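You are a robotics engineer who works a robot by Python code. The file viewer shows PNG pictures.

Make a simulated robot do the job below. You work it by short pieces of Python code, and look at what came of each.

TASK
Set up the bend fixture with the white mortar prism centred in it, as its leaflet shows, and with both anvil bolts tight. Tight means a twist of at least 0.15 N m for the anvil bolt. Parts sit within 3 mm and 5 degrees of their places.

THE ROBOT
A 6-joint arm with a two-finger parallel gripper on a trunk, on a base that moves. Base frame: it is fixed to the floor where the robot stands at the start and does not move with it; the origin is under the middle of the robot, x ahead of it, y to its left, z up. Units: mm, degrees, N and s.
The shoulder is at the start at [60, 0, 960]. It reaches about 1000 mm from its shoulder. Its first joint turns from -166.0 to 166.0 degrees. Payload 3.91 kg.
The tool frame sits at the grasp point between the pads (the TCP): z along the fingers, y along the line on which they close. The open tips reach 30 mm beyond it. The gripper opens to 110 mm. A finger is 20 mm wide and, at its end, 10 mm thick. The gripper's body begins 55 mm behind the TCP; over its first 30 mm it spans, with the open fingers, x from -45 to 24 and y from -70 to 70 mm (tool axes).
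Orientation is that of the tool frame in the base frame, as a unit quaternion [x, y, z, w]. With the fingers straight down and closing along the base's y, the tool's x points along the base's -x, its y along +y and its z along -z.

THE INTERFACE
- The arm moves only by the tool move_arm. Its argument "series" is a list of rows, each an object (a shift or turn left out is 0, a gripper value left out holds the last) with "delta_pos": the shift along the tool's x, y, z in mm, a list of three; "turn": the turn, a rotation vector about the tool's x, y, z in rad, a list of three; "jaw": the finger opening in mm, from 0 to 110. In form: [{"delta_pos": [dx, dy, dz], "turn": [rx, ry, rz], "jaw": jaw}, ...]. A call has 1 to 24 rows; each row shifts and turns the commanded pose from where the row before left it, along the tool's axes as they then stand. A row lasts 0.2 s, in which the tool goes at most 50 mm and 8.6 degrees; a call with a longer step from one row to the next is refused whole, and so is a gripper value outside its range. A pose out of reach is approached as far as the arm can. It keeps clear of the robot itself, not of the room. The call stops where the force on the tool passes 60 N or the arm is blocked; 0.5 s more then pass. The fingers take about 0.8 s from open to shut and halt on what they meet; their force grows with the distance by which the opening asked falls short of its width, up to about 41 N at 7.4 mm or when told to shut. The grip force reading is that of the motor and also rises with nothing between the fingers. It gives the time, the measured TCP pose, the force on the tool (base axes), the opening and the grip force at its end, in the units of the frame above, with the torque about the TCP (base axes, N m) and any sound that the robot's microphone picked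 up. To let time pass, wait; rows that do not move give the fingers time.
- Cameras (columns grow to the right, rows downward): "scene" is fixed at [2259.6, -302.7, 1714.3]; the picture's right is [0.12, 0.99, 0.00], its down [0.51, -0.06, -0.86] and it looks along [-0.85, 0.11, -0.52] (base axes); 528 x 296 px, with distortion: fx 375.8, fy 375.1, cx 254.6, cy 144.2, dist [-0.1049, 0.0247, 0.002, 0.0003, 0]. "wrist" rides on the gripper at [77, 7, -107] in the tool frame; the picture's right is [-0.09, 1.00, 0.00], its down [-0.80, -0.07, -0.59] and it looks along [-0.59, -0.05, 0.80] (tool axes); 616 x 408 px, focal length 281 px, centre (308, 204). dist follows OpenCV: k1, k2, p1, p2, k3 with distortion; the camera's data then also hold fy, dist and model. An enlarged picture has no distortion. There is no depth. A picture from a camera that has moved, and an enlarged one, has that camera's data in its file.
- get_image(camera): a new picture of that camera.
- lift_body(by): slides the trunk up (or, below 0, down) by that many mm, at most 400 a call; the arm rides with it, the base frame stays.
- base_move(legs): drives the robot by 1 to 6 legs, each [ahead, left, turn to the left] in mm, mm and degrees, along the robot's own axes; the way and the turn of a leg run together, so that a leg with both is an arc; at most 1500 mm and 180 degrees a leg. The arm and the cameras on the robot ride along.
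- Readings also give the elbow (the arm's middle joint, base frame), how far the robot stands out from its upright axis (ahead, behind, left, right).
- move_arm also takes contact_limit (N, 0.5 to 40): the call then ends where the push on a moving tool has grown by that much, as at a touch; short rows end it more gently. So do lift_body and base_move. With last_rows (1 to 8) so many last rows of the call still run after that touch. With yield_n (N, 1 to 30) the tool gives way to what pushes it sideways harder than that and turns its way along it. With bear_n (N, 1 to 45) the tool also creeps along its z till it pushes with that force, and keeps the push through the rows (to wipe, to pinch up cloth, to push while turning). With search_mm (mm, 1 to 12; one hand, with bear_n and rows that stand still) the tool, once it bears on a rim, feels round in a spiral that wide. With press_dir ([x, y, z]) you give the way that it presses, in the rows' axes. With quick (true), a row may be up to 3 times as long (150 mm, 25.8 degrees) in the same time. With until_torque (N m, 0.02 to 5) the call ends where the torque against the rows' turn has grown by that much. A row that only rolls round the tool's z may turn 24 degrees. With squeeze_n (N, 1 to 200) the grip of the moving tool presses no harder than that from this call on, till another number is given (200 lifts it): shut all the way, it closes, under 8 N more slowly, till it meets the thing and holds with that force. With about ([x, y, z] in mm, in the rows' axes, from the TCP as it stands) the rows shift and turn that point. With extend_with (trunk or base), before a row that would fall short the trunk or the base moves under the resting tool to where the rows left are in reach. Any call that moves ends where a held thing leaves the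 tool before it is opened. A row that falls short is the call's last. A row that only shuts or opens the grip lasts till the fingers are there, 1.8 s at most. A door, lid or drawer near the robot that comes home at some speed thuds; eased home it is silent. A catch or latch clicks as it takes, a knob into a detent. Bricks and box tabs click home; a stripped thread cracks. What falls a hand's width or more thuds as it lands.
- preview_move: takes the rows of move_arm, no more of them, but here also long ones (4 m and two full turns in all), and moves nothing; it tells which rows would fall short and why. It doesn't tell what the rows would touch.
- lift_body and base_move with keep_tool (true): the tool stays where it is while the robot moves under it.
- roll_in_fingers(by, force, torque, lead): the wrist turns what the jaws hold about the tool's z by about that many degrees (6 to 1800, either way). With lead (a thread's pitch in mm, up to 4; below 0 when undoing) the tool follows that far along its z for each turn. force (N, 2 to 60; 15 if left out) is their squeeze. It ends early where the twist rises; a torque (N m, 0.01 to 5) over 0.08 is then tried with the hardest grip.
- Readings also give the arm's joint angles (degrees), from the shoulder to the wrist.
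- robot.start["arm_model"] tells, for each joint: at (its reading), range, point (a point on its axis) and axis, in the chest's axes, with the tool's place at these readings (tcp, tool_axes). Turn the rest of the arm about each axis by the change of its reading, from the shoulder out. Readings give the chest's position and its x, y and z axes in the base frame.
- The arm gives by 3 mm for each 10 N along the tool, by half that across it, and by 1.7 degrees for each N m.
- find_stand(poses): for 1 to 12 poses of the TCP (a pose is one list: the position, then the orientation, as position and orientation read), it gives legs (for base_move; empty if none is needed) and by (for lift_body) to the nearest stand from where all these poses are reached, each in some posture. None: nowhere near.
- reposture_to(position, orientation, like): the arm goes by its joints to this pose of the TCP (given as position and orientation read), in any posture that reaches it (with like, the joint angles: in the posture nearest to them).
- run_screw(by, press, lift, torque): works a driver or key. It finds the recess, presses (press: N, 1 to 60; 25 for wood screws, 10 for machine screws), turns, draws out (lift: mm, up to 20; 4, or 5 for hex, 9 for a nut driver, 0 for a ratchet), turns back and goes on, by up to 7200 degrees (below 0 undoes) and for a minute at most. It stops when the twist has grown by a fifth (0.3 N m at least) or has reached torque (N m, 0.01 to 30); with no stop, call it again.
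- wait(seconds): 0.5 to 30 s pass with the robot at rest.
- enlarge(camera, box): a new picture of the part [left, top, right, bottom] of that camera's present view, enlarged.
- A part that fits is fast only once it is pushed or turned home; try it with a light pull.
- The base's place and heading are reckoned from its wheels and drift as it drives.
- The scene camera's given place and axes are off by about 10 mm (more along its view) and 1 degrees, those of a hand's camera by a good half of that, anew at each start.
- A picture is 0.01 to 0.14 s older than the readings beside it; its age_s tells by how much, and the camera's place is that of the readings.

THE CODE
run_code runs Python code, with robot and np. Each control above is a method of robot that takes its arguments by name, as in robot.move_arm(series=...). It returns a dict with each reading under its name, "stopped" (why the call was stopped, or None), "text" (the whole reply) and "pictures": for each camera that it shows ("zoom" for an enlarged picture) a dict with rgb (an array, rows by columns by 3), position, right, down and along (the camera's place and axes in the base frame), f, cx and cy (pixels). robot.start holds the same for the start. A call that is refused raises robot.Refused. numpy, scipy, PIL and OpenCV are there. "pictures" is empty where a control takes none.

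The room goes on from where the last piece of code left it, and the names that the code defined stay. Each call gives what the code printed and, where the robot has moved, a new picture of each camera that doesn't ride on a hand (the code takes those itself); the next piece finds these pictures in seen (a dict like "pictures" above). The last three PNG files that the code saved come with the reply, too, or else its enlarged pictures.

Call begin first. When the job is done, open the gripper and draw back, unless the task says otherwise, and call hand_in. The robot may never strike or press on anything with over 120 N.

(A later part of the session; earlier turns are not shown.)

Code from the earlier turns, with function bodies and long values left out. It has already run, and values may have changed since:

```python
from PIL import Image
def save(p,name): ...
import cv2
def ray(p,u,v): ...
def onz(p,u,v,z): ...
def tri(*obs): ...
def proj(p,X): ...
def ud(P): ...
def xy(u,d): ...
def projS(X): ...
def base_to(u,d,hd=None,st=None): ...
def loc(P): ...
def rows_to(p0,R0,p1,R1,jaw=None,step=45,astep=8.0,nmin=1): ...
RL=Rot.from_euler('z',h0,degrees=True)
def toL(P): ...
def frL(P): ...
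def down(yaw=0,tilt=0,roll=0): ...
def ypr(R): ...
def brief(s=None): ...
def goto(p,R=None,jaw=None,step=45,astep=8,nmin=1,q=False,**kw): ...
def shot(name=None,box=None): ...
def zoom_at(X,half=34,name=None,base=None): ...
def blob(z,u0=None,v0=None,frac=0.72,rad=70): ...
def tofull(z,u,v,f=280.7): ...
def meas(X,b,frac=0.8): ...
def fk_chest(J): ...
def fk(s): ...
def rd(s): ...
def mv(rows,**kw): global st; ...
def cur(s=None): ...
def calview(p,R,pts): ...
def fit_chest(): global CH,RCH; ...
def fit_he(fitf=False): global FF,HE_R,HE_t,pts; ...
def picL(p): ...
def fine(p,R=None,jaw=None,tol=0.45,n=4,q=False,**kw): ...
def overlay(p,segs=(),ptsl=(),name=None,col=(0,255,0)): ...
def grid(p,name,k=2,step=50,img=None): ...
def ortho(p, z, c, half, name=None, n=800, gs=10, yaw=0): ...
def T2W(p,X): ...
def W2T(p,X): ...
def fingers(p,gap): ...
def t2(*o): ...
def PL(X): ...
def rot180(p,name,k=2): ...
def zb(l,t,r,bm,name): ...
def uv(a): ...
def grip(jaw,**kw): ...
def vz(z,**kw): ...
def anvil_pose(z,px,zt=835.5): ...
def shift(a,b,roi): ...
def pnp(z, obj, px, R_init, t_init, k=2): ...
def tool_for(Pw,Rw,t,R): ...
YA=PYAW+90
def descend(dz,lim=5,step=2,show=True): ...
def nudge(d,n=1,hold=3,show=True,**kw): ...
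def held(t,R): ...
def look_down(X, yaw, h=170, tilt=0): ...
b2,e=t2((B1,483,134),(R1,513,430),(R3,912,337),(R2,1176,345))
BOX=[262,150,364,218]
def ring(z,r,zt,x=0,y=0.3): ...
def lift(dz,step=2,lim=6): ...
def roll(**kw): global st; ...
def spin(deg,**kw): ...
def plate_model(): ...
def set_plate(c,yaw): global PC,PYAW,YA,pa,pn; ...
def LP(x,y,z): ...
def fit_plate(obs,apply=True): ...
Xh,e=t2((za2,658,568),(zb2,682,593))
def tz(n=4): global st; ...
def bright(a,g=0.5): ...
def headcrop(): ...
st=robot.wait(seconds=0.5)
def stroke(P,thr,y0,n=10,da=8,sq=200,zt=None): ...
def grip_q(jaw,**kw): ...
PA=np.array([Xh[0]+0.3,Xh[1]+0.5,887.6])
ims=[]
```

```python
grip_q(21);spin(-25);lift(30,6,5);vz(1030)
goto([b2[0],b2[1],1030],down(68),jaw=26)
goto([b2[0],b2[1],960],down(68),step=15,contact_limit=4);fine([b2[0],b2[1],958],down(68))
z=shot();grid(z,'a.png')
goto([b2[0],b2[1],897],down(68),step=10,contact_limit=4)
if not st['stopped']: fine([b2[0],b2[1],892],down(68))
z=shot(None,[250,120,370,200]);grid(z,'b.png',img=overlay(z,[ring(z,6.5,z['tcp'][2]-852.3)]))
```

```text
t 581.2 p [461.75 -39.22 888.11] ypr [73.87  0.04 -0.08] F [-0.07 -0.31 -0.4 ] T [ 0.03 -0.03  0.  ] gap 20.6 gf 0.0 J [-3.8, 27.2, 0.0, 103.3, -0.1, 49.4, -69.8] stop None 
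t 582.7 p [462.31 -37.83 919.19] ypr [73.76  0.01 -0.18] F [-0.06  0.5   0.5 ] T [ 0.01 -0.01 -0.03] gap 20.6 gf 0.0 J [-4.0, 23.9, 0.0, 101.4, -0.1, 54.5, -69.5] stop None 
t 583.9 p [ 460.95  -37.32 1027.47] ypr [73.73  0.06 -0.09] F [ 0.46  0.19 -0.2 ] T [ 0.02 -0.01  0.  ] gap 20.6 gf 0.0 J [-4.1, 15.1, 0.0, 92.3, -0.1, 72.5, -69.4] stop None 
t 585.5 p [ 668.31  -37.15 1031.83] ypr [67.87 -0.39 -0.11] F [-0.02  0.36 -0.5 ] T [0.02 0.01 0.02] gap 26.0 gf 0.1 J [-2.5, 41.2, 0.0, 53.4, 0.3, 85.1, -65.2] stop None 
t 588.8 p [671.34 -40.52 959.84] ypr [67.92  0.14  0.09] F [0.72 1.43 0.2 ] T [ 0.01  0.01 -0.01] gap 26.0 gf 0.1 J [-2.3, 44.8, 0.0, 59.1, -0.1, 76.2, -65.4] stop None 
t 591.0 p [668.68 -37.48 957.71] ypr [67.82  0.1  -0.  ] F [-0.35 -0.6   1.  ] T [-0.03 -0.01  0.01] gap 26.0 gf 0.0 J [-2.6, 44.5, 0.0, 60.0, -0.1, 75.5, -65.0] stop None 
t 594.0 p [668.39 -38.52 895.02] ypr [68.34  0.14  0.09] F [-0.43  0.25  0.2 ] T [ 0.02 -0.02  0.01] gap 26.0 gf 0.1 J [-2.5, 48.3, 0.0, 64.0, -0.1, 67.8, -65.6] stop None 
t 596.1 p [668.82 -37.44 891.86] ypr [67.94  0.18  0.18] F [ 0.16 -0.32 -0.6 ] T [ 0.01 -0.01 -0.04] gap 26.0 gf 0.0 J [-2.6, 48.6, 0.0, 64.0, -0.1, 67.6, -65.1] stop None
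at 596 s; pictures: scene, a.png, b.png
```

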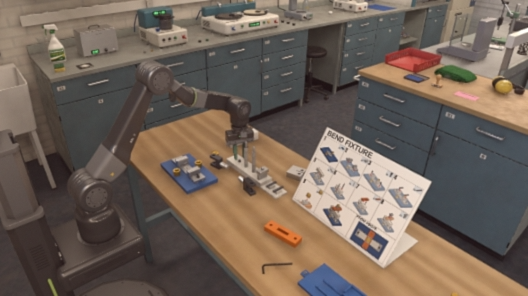

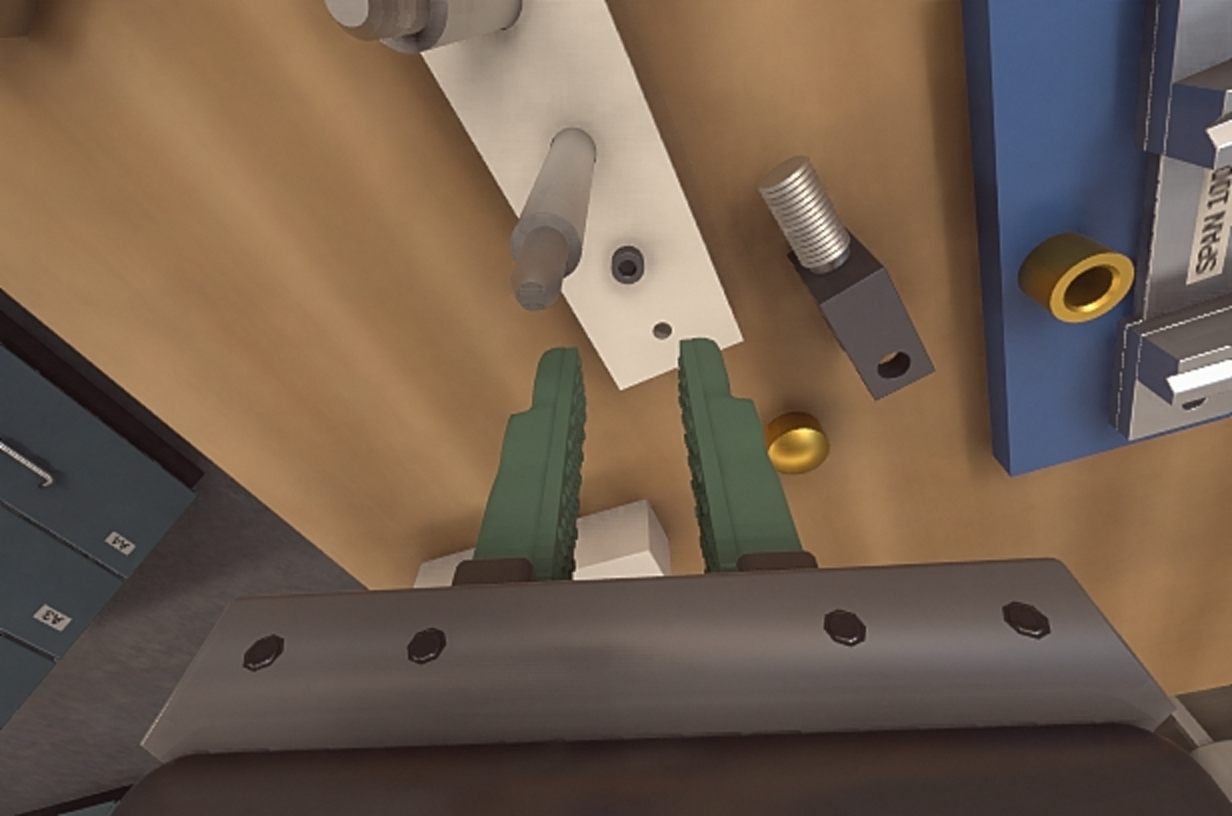

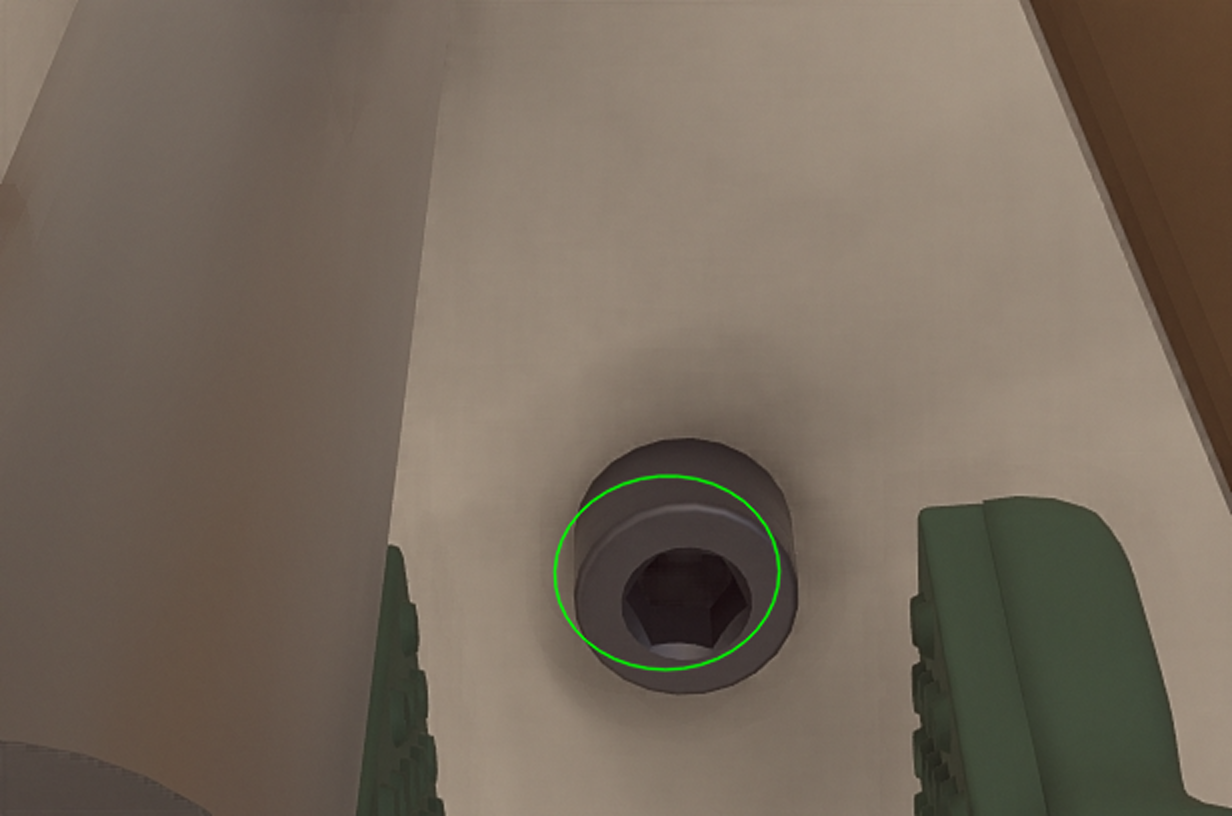

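```python
P=onz(z,687/2-.25,603/2-.25,852.3);print(P,W2T(z,P))
Pg=np.r_[P[:2],0]-down(68).apply([0,0.3,0])
goto(Pg+[0,0,877],down(68),step=3,contact_limit=3)
if not st['stopped']: fine(Pg+[0,0,876.2],down(68),tol=0.35,n=5)
z=shot(None,BOX);grid(z,'b.png',img=overlay(z,[ring(z,6.5,z['tcp'][2]-852.3)]))
```

```text
[668.15 -35.13 852.3 ] [-2.01  1.36 39.56]
t 597.7 p [669.34 -36.36 878.56] ypr [67.94 -0.12 -0.45] F [-0.68  0.63 -0.4 ] T [ 0.   -0.01  0.02] gap 26.0 gf 0.0 J [-2.7, 49.3, 0.0, 65.1, -0.1, 65.1, -65.0] stop None 
t 600.8 p [669.1  -35.32 876.99] ypr [68.04  0.01 -0.18] F [ 0.09 -0.63 -0.1 ] T [0.05 0.01 0.01] gap 26.0 gf 0.0 J [-2.8, 49.5, 0.0, 65.0, -0.1, 65.3, -65.0] stop None
at 601 s; pictures: scene, b.png
```

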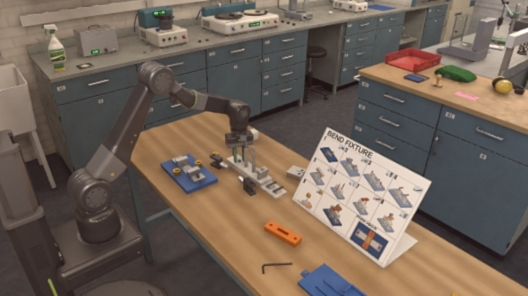

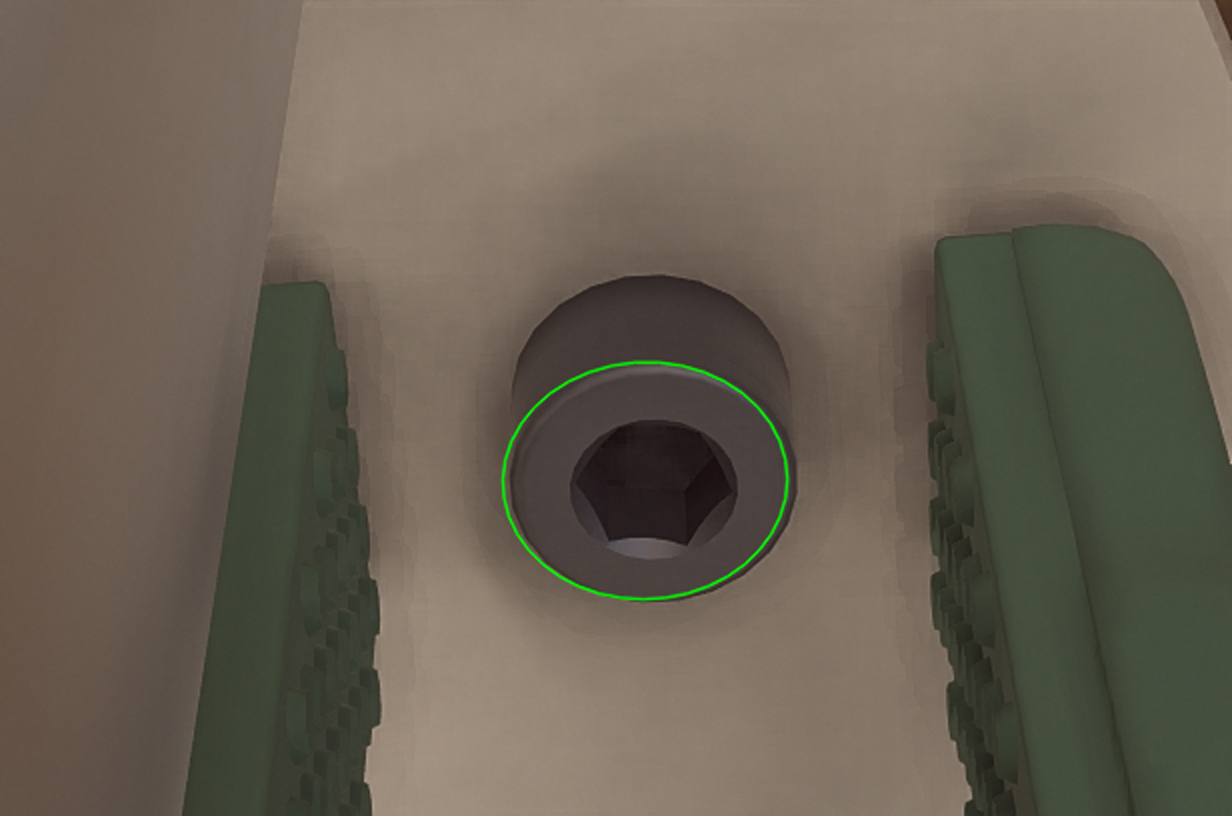

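```python
mv([{'delta_pos':[0,0.3,0.8]},{},{}]);brief()
grip(0,squeeze_n=25);st=robot.wait(seconds=0.6);brief()
zb=cur()[0][2]-852.3;print('head top at tool z',zb)
lift(30,2,8)
G1=shot(None,[250,120,370,200]);grid(G1,'a.png',img=overlay(G1,[ring(G1,6.5,zb),ring(G1,6.5,zb+8),ring(G1,4,zb+28)]))
if st['finger_gap']>9:
    vz(1030,step=15)
    HB=LP(0,85.3,856.2)
    goto([HB[0],HB[1],1000],down(YA),step=30);goto([HB[0],HB[1],925],down(YA),step=20);fine([HB[0],HB[1],918],down(YA))
    z=shot(None,[250,120,370,200]);grid(z,'b.png',img=overlay(z,[ring(z,4,zb+28),ring(z,4.8,z['tcp'][2]-856.2)]))
```

```text
t 601.5 p [668.48 -34.3  875.92] ypr [67.94  0.01 -0.18] F [ 0.09 -0.58 -0.43] T [-0.01  0.01 -0.02] gap 26.0 gf 0.1 J [-2.9, 49.5, 0.0, 65.2, -0.1, 65.1, -64.8] stop None 
t 603.1 p [668.54 -34.62 876.03] ypr [67.88  0.09 -0.22] F [-0.1  -0.09  1.02] T [0.05 0.02 0.01] gap 12.1 gf 23.1 J [-2.9, 49.5, 0.0, 65.2, -0.2, 65.1, -64.7] stop None 
t 603.7 p [668.54 -34.62 876.03] ypr [67.88  0.09 -0.22] F [0.79 0.18 1.99] T [ 0.04 -0.05 -0.03] gap 12.1 gf 23.5 J [-2.9, 49.5, 0.0, 65.2, -0.2, 65.1, -64.7] stop None 
head top at tool z 23.72687181589299
t 607.0 p [666.5  -35.8  905.06] ypr [67.87  0.14 -0.13] F [-0.35 -0.6  -0.7 ] T [-0.03 -0.01  0.03] gap 12.1 gf 23.3 J [-2.8, 47.3, 0.0, 64.1, -0.2, 68.5, -64.8] stop None 
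t 609.2 p [ 667.56  -34.77 1030.54] ypr [67.92  0.15 -0.14] F [-0.42  0.48 -0.2 ] T [0.01 0.02 0.02] gap 12.1 gf 23.0 J [-2.9, 41.2, 0.0, 53.7, -0.2, 85.0, -64.8] stop None 
t 611.4 p [ 472.26  132.85 1000.57] ypr [87.44  0.08 -0.01] F [-0.47  0.39  0.4 ] T [0. 0. 0.] gap 12.1 gf 23.0 J [-26.8, 20.7, 0.0, 90.0, -0.1, 69.3, -60.4] stop None 
t 612.6 p [466.05 134.19 923.98] ypr [87.9   0.05  0.12] F [-0.01  0.58 -0.1 ] T [ 0.04 -0.01 -0.02] gap 12.1 gf 23.3 J [-27.3, 26.2, 0.0, 96.9, 0.0, 57.0, -60.4] stop None 
t 615.5 p [468.09 132.63 918.66] ypr [87.79 -0.05  0.29] F [ 0.34  0.38 -0.1 ] T [-0.01  0.01 -0.03] gap 12.1 gf 23.3 J [-26.9, 26.9, 0.0, 96.9, 0.2, 56.4, -60.8] stop None
at 615 s; pictures: scene, a.png, b.png
```

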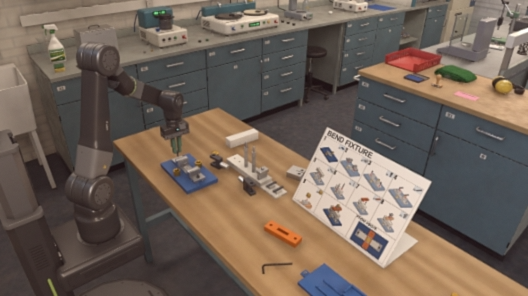

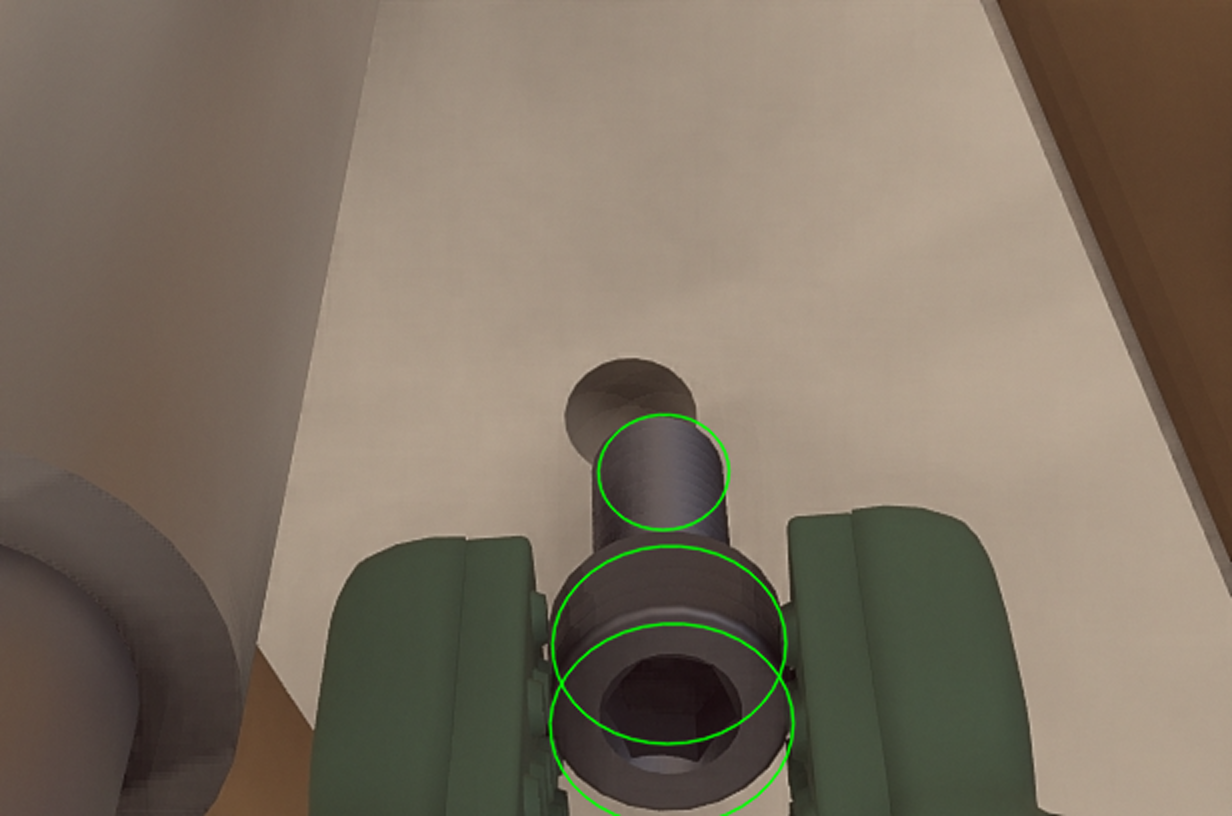

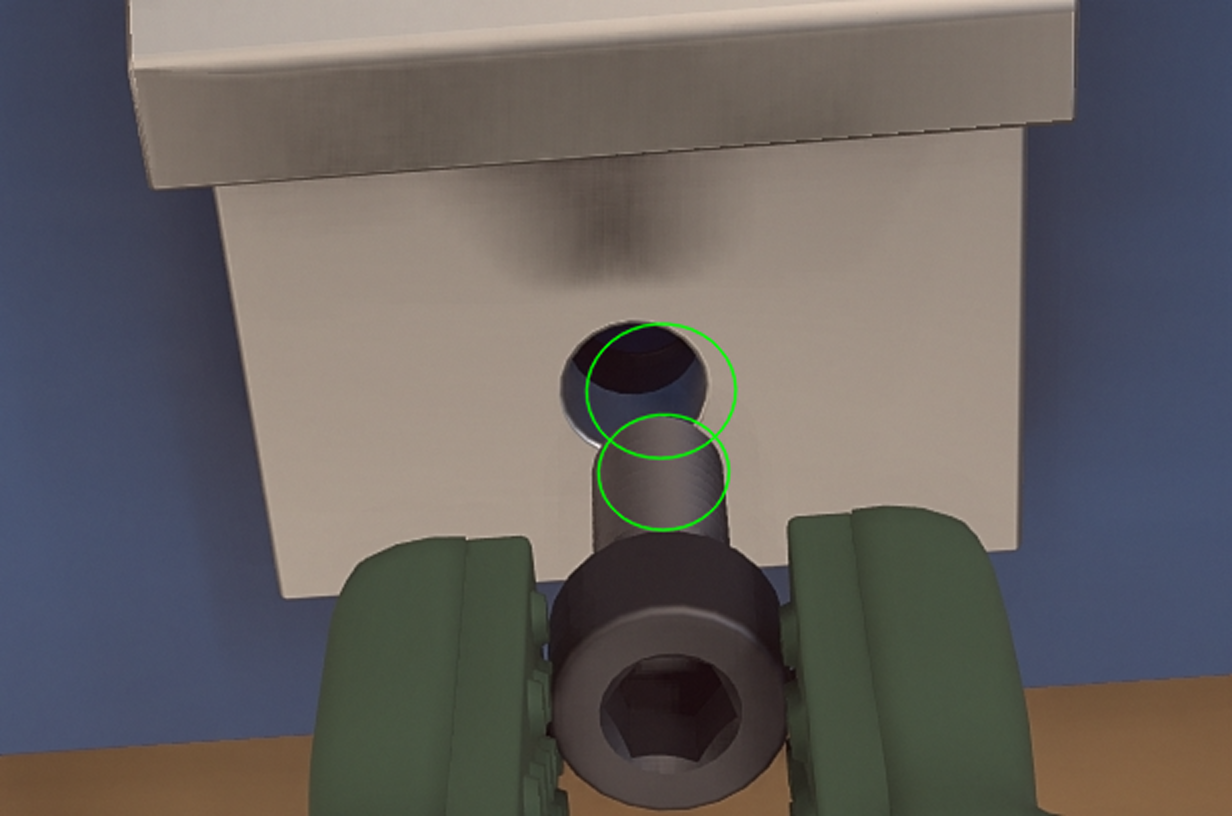

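```python
H=onz(z,634/2-.25,386/2-.25,856.2);print(H,W2T(z,H),PL(H))
off=down(YA).apply([0.5,0.0,0])
fine(np.r_[H[:2],911]-off,down(YA),tol=0.35,n=6,step=4)
z=shot(None,[262,140,364,208]);grid(z,'b.png',img=overlay(z,[ring(z,4.8,z['tcp'][2]-856.2,0.5,0.0)]))
```

```text
[469.14 132.1  856.2 ] [ 0.54 -1.38 62.45] [  0.51  84.24 856.2 ]
t 619.5 p [468.98 132.74 911.27] ypr [87.86 -0.48  0.19] F [0.17 0.48 0.3 ] T [ 0.01 -0.01  0.  ] gap 12.1 gf 22.9 J [-26.7, 27.6, 0.0, 97.3, 0.6, 55.0, -61.3] stop None
at 620 s; pictures: scene, b.png
```

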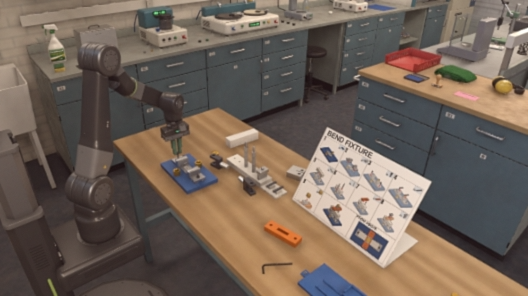

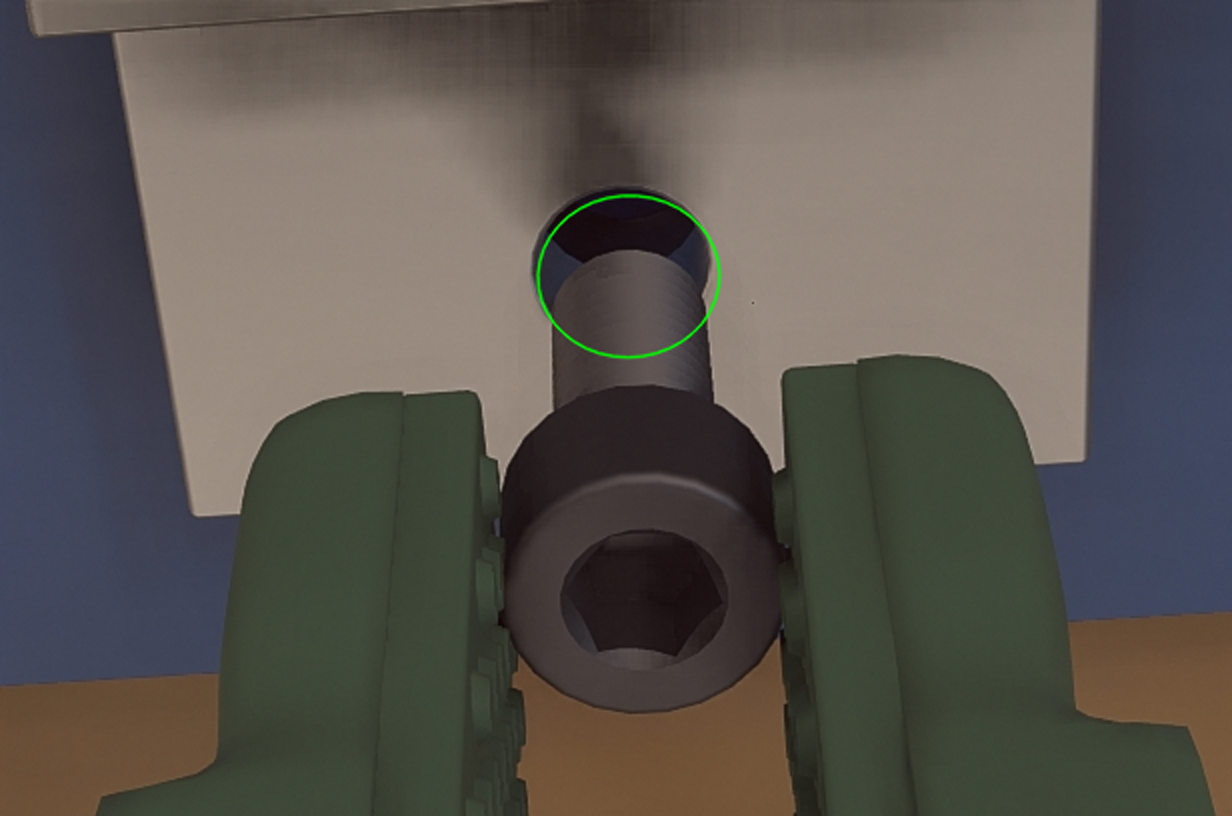

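```python
mv([{'delta_pos':[0.1,-0.4,0]},{}])
descend(22,lim=3,step=1);mv([{},{},{}]);brief()
z=shot(None,[262,140,364,208]);grid(z,'b.png',img=overlay(z,[ring(z,4.8,z['tcp'][2]-856.2,0.5,0.0)]))
```

```text
STOPPED: stopped in row 21: the force on the tool changed by as much as was asked; the commanded pose now lies on the row's line, as far along as the tool got
t 624.7 p [469.56 132.14 892.31] ypr [87.83 -0.51  0.09] F [-0.3   0.87 -1.6 ] T [ 0.07 -0.03 -0.03] gap 11.5 gf 21.6 J [-26.6, 29.5, 0.0, 98.4, 0.6, 51.9, -61.4] stop stopped in row 21: the force on the tool changed by as much as was asked; the commanded pose now lies on the row's line, as far along as the tool got 
t 625.4 p [469.15 131.93 891.87] ypr [87.83 -0.51  0.09] F [-0.34  1.01 -1.04] T [ 0.05  0.01 -0.03] gap 11.5 gf 20.9 J [-26.6, 29.5, 0.0, 98.5, 0.6, 51.8, -61.4] stop None
at 625 s; pictures: scene, b.png
```

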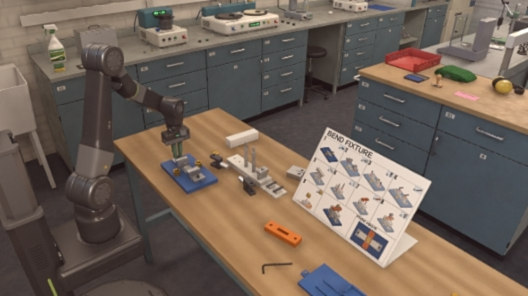

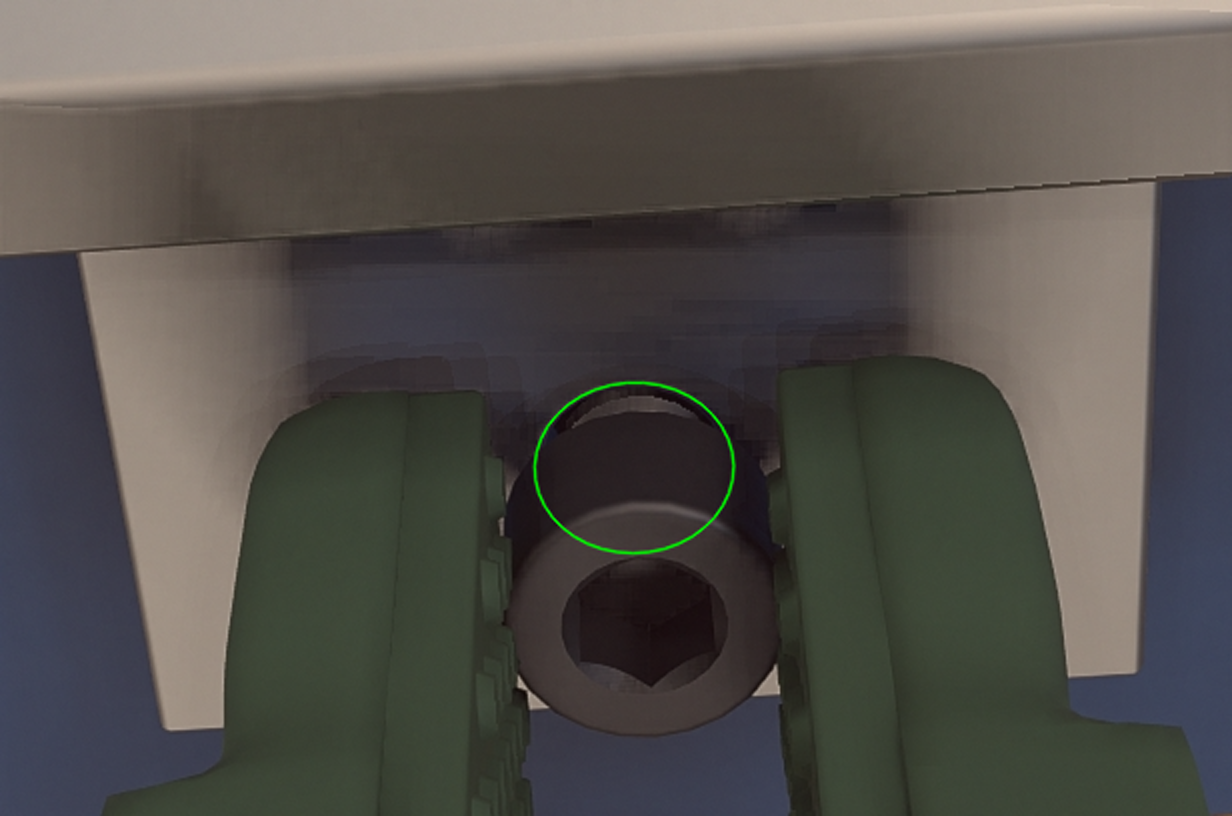

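```python
nudge([0,0,-1.0])
TOT=0
def turn_cw(deg,thr,da=15):
    global TOT
    n=int(np.ceil(deg/da));ya=ypr(cur()[1])[0]
    mv([{'turn':[0,0,float(np.radians(deg/n))]} for i in range(n)],until_torque=thr)
    d=(ya-ypr(cur()[1])[0]+20)%360-20;TOT+=d;print('turned %.0f tot %.0f'%(d,TOT),end=' ');brief();return st['stopped']
def turn_back(deg):
    n=int(np.ceil(deg/20));mv([{'turn':[0,0,float(-np.radians(deg/n))]} for i in range(n)],contact_limit=8)
ims=[headcrop()]
turn_cw(180,0.1);ims.append(headcrop())
grip_q(19);ims.append(headcrop());za=shot(None,[262,140,364,208]);turn_back(180);mv([{}]);brief();ims.append(headcrop());zb_=shot(None,[262,140,364,208])
grid(za,'a.png');grid(zb_,'b.png')
```

```text
t 626.3 p [469.56 132.14 892.31] ypr [87.93 -0.51  0.09] F [-0.75  1.23  1.5 ] T [ 0.05  0.02 -0.05] gap 11.5 gf 21.1 J [-26.6, 29.5, 0.0, 98.4, 0.6, 51.9, -61.5] stop None 
turned 180 tot 180 t 629.5 p [468.87 132.14 891.05] ypr [-92.32   0.19  -0.03] F [ 2.47 -1.33 -0.8 ] T [-0.02 -0.05  0.01] gap 11.4 gf 24.5 J [-26.8, 29.6, 0.0, 98.6, 0.2, 51.7, 119.2] stop None 
t 633.0 p [469.35 133.17 891.49] ypr [87.67 -0.58  0.13] F [ 0.13 -0.34 -0.26] T [0.02 0.01 0.  ] gap 18.7 gf 0.1 J [-26.7, 29.6, 0.0, 98.4, 0.7, 51.8, -61.2] stop None
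at 633 s; pictures: scene, a.png, b.png
```

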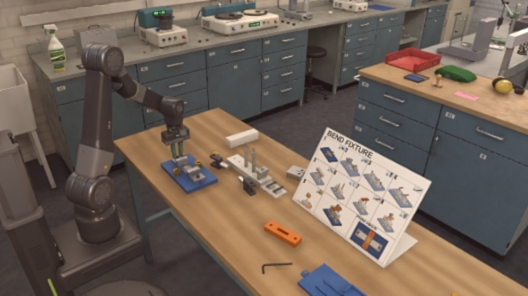

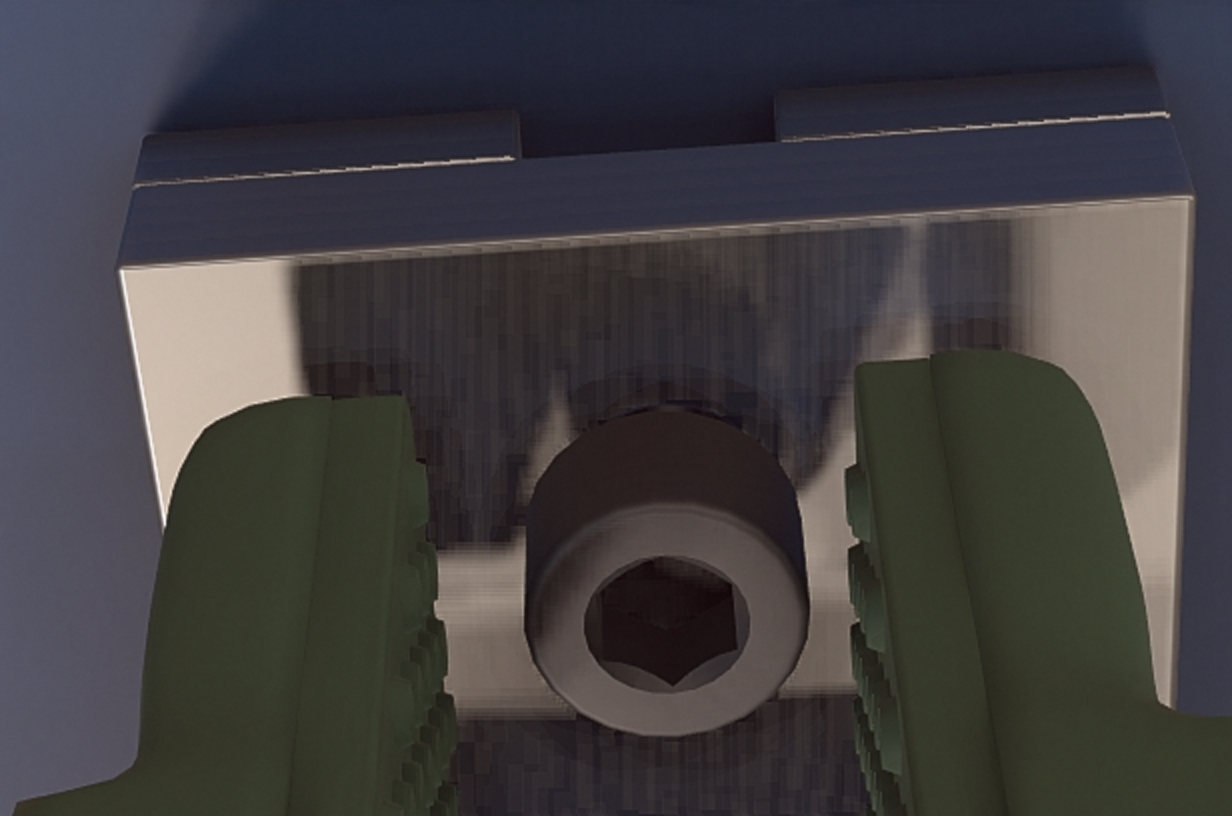

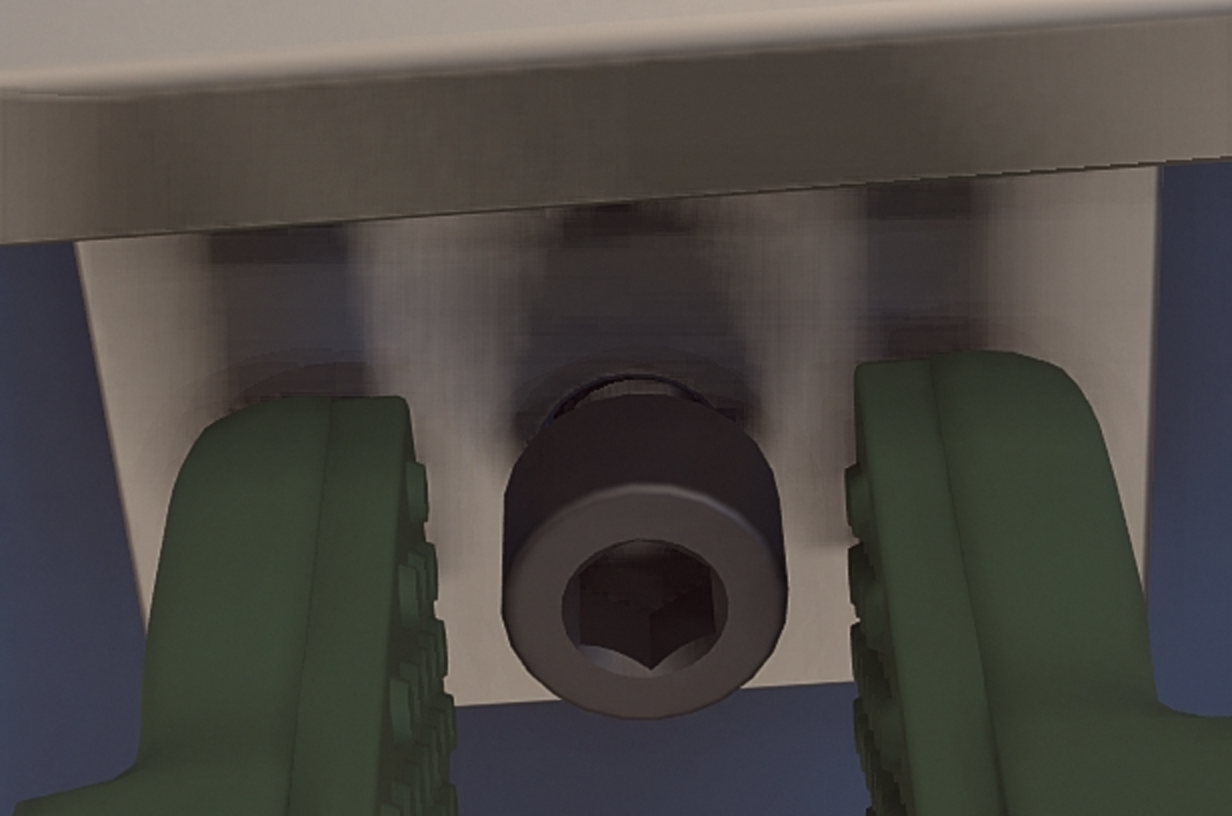

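```python
XB,e=t2((za,667,624),(zb_,645,608));print(XB,e,PL(XB))
gapB=XB[2]-864.3;print('to go',gapB)
TOT0=TOT
for k in range(6):
    zt=max(887.6,887.6+gapB-(TOT-TOT0)/360*1.25)
    fine([XB[0],XB[1],zt],down(YA),tol=0.5,n=3,q=True)
    grip_q(0,squeeze_n=20)
    s=turn_cw(180,0.09)
    if s: break
    grip_q(19);turn_back(180)
    if st['stopped']: break
z=shot(None,[262,140,364,208]);grid(z,'a.png')
```

```text
[469.3  132.52 868.5 ] [0.38, 0.38] [  0.66  84.67 868.5 ]
to go 4.199149245406943
turned 180 tot 360 t 638.0 p [469.01 132.8  891.88] ypr [-92.35  -0.17   0.29] F [ 2.31 -1.01  2.4 ] T [-0.03 -0.04  0.01] gap 10.8 gf 19.0 J [-27.1, 29.5, 0.0, 98.7, -0.4, 51.6, 119.9] stop None 
turned 180 tot 540 t 647.2 p [468.5  133.56 891.33] ypr [-92.53  -0.41   0.2 ] F [ 2.72 -0.9   0.6 ] T [-0.   -0.04  0.04] gap 10.9 gf 17.6 J [-27.3, 29.6, 0.0, 98.7, -0.6, 51.7, 120.4] stop None 
turned 180 tot 721 t 656.9 p [469.28 131.85 890.81] ypr [-93.08   0.06  -0.42] F [-2.01  6.05  0.2 ] T [ 0.11  0.01 -0.01] gap 11.0 gf 18.7 J [-26.7, 29.8, 0.0, 98.3, 0.3, 52.2, 119.8] stop None 
turned 180 tot 901 t 667.3 p [468.9  132.15 889.44] ypr [-92.22   0.28   0.15] F [ 2.18  5.1  -0.8 ] T [ 0.16 -0.01 -0.02] gap 11.7 gf 16.9 J [-26.8, 29.7, 0.0, 98.8, 0.2, 51.2, 119.1] stop None 
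turned 180 tot 1081 t 677.2 p [469.01 132.41 889.02] ypr [-92.5   -0.05  -0.12] F [ 2.6  -1.29  1.4 ] T [ 0.01 -0.05  0.01] gap 11.0 gf 18.0 J [-26.9, 29.9, 0.0, 98.6, 0.0, 51.6, 119.6] stop None 
turned 180 tot 1261 t 686.1 p [469.26 131.91 888.17] ypr [-92.37  -0.33  -0.31] F [-0.44 -1.94  1.7 ] T [-0.06  0.05  0.  ] gap 10.9 gf 18.6 J [-26.9, 30.1, 0.0, 98.5, -0.2, 51.8, 119.6] stop None
at 689 s; pictures: scene, a.png
```

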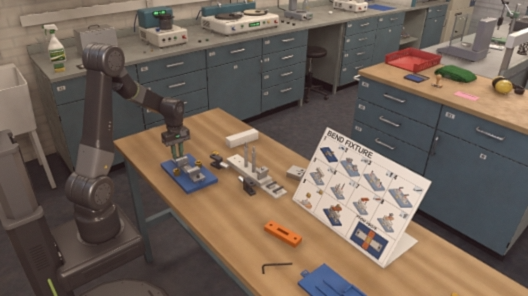

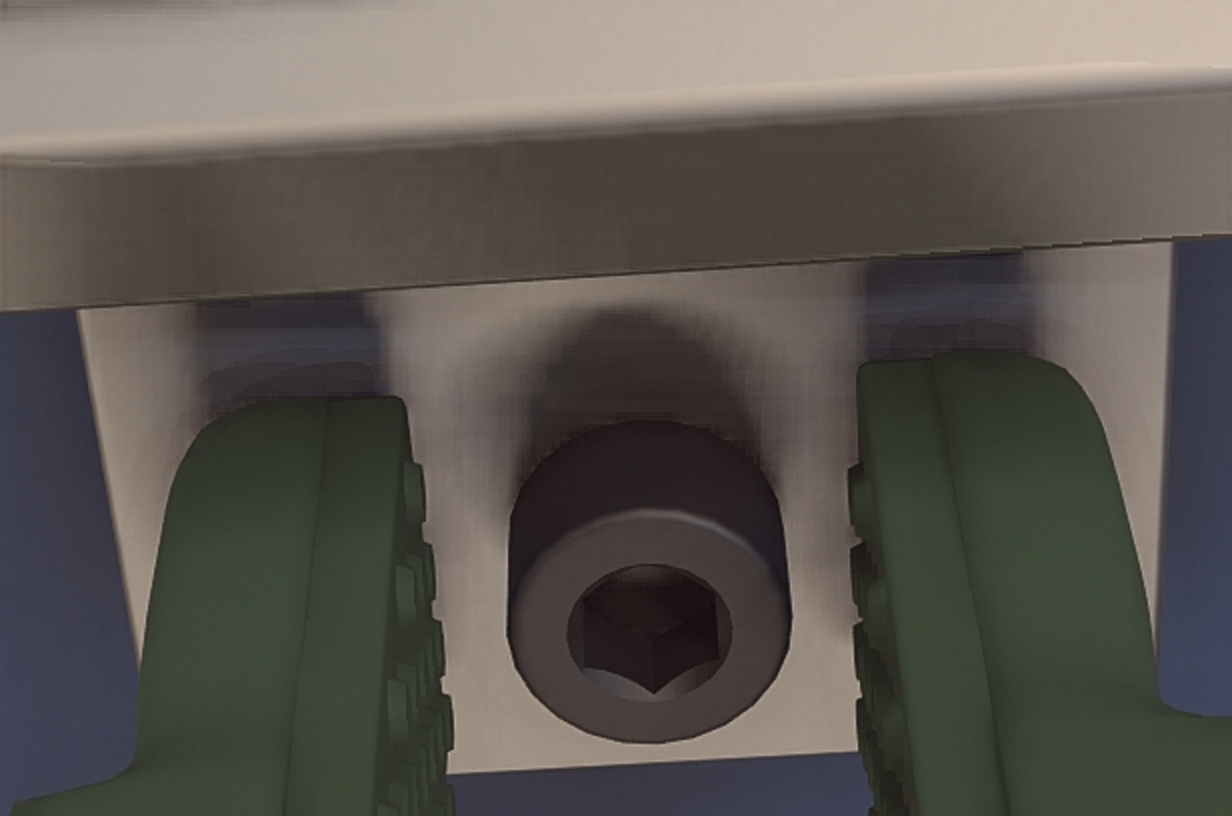

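```python
PB=np.array([XB[0],XB[1],887.6]);ims=[]
for k in range(2):
    fine(PB,down(YA),tol=0.5,n=3,q=True)
    grip_q(0,squeeze_n=200);a=headcrop()
    s=turn_cw(180,0.12,da=10);ims.append(np.vstack([a,headcrop()]))
    if s: break
    grip_q(19);turn_back(180)
Image.fromarray(cv2.resize(np.hstack(ims),None,fx=2.2,fy=2.2,interpolation=cv2.INTER_CUBIC)).save('a.png')
```

```text
STOPPED: stopped in row 18: the torque grew by the amount asked; the commanded pose is now the measured one
turned 179 tot 1440 t 697.4 p [469.04 131.79 886.7 ] ypr [-91.87  -0.43  -0.49] F [-0.79  0.23  0.3 ] T [ 0.    0.   -0.07] gap 11.2 gf 41.2 J [-26.9, 30.3, 0.0, 98.5, -0.2, 51.8, 119.1] stop stopped in row 18: the torque grew by the amount asked; the commanded pose is now the measured one
at 697 s; pictures: scene, a.png
```

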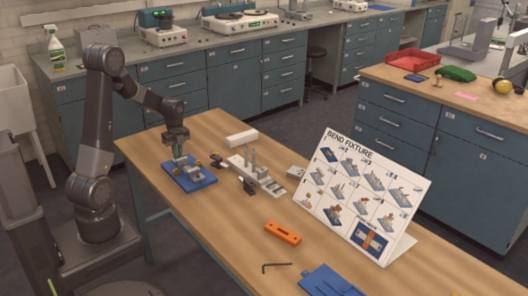

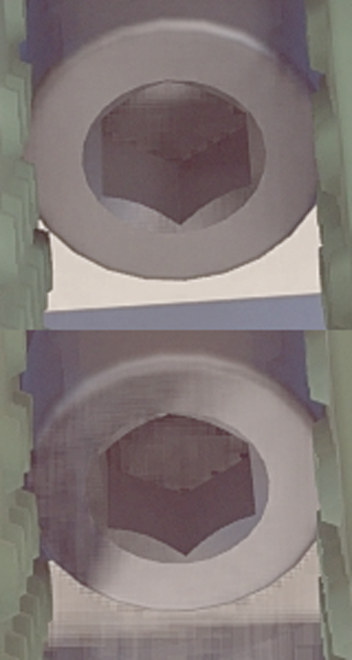

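```python
grip_q(19);turn_back(215)
def stepped(P,y0,n=14,da=6):
    fine(P,down(y0),tol=0.4,n=4,step=3,q=True,astep=8.5)
    grip_q(0,squeeze_n=200);print(tz(3));ims=[headcrop()]
    for i in range(n):
        mv([{'turn':[0,0,float(np.radians(da))]}]);T1=st['wrist_torque'][2];im=headcrop();T=tz(2)
        print(i,T1,round(T,3),'yaw %.1f'%ypr(cur()[1])[0],st['finger_gap'],RL.inv().apply(st['mean force']),cur()[0]);ims.append(im)
        if T>0.35: break
    while len(ims)<15: ims.append(ims[0]*0)
    Image.fromarray(cv2.resize(np.vstack([np.hstack(ims[:5]),np.hstack(ims[5:10]),np.hstack(ims[10:15])]),None,fx=1.8,fy=1.8,interpolation=cv2.INTER_CUBIC)).save('a.png')
stepped(PB,YA+40)
```

```text
0.02333333333333333
0 0.06 0.005 yaw 122.0 11.6 [-2.45 -1.46  1.74] [469.28 133.32 888.41]
1 0.14 0.05 yaw 115.9 11.6 [-3.79 -0.35  1.46] [469.82 132.76 888.11]
2 0.08 0.065 yaw 109.7 11.6 [-2.45 -1.69  3.91] [469.27 133.3  888.11]
3 0.14 0.01 yaw 104.1 11.6 [-4.31 -0.17  3.89] [469.47 132.69 887.55]
4 0.15 0.05 yaw 98.0 11.7 [-3.63  0.35  4.49] [469.91 132.91 888.28]
5 0.13 0.055 yaw 91.8 11.7 [-4.33 -0.87  4.42] [470.23 132.56 887.59]
6 0.08 0.03 yaw 85.9 11.6 [-3.18 -2.74  1.58] [469.86 132.25 887.72]
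7 -0.01 0.015 yaw 79.7 11.4 [-5.33 -1.56  2.05] [470.39 132.12 888.24]
8 -0.09 -0.015 yaw 73.7 11.4 [-5.46 -1.38  1.58] [470.35 132.6  888.33]
9 -0.04 -0.065 yaw 67.7 10.7 [-5.52 -0.99  2.65] [470.29 133.08 888.12]
10 0.12 0.09 yaw 62.0 10.6 [-5.06 -0.68  1.67] [470.22 133.04 887.98]
11 0.19 0.1 yaw 56.0 10.6 [-2.28 -1.05  1.66] [469.65 133.57 887.68]
12 0.19 0.095 yaw 50.0 10.7 [-3.15 -3.69  1.57] [469.99 133.62 887.95]
13 0.21 0.085 yaw 43.9 10.7 [-2.38 -1.85  1.31] [469.77 133.31 887.63]
at 721 s; pictures: scene, a.png
```

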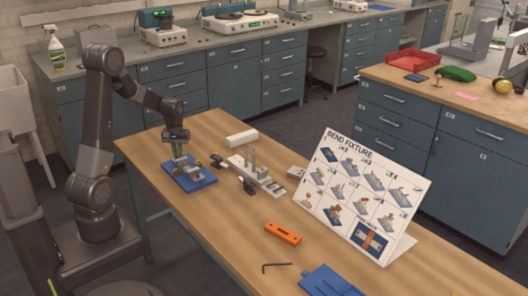

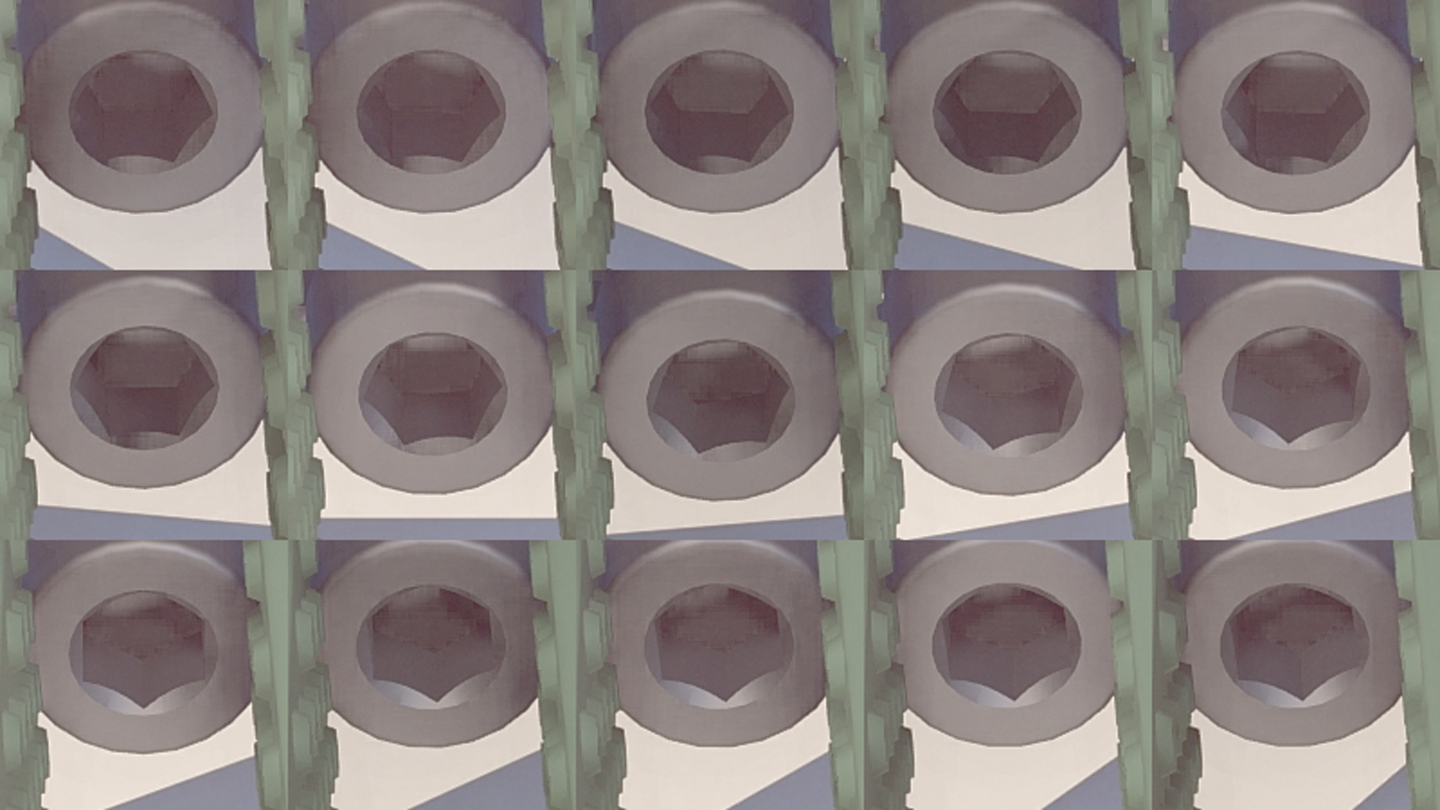

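```python
ims=[]
for thr in (0.26,0.32,0.4,0.4):
    ims.append(np.vstack(stroke(PB,thr,YA+45,n=10,da=8.5)))
Image.fromarray(cv2.resize(np.hstack(ims),None,fx=2.2,fy=2.2,interpolation=cv2.INTER_CUBIC)).save('a.png')
```

```text
STOPPED: stopped in row 6: the torque grew by the amount asked; the commanded pose is now the measured one
thr 0.26 T0 0.043 F0 [-0.93  1.11 -0.43] turned 36.7 gap 11.9 10.7 T -0.07 p [469.33 132.1  888.49] HIT
thr 0.32 T0 0.030 F0 [ 0.21 -0.03 -0.49] turned 85.1 gap 11.8 11.7 T 0.05 p [469.4  132.54 887.24] no stop
thr 0.4 T0 0.047 F0 [ 1.58  0.42 -0.41] turned 84.9 gap 11.8 11.8 T 0.1 p [469.11 131.52 887.82] no stop
thr 0.4 T0 0.080 F0 [2.3  1.5  0.73] turned 84.7 gap 10.8 12.0 T 0.17 p [468.98 132.08 887.5 ] no stop
at 762 s; pictures: scene, a.png
```

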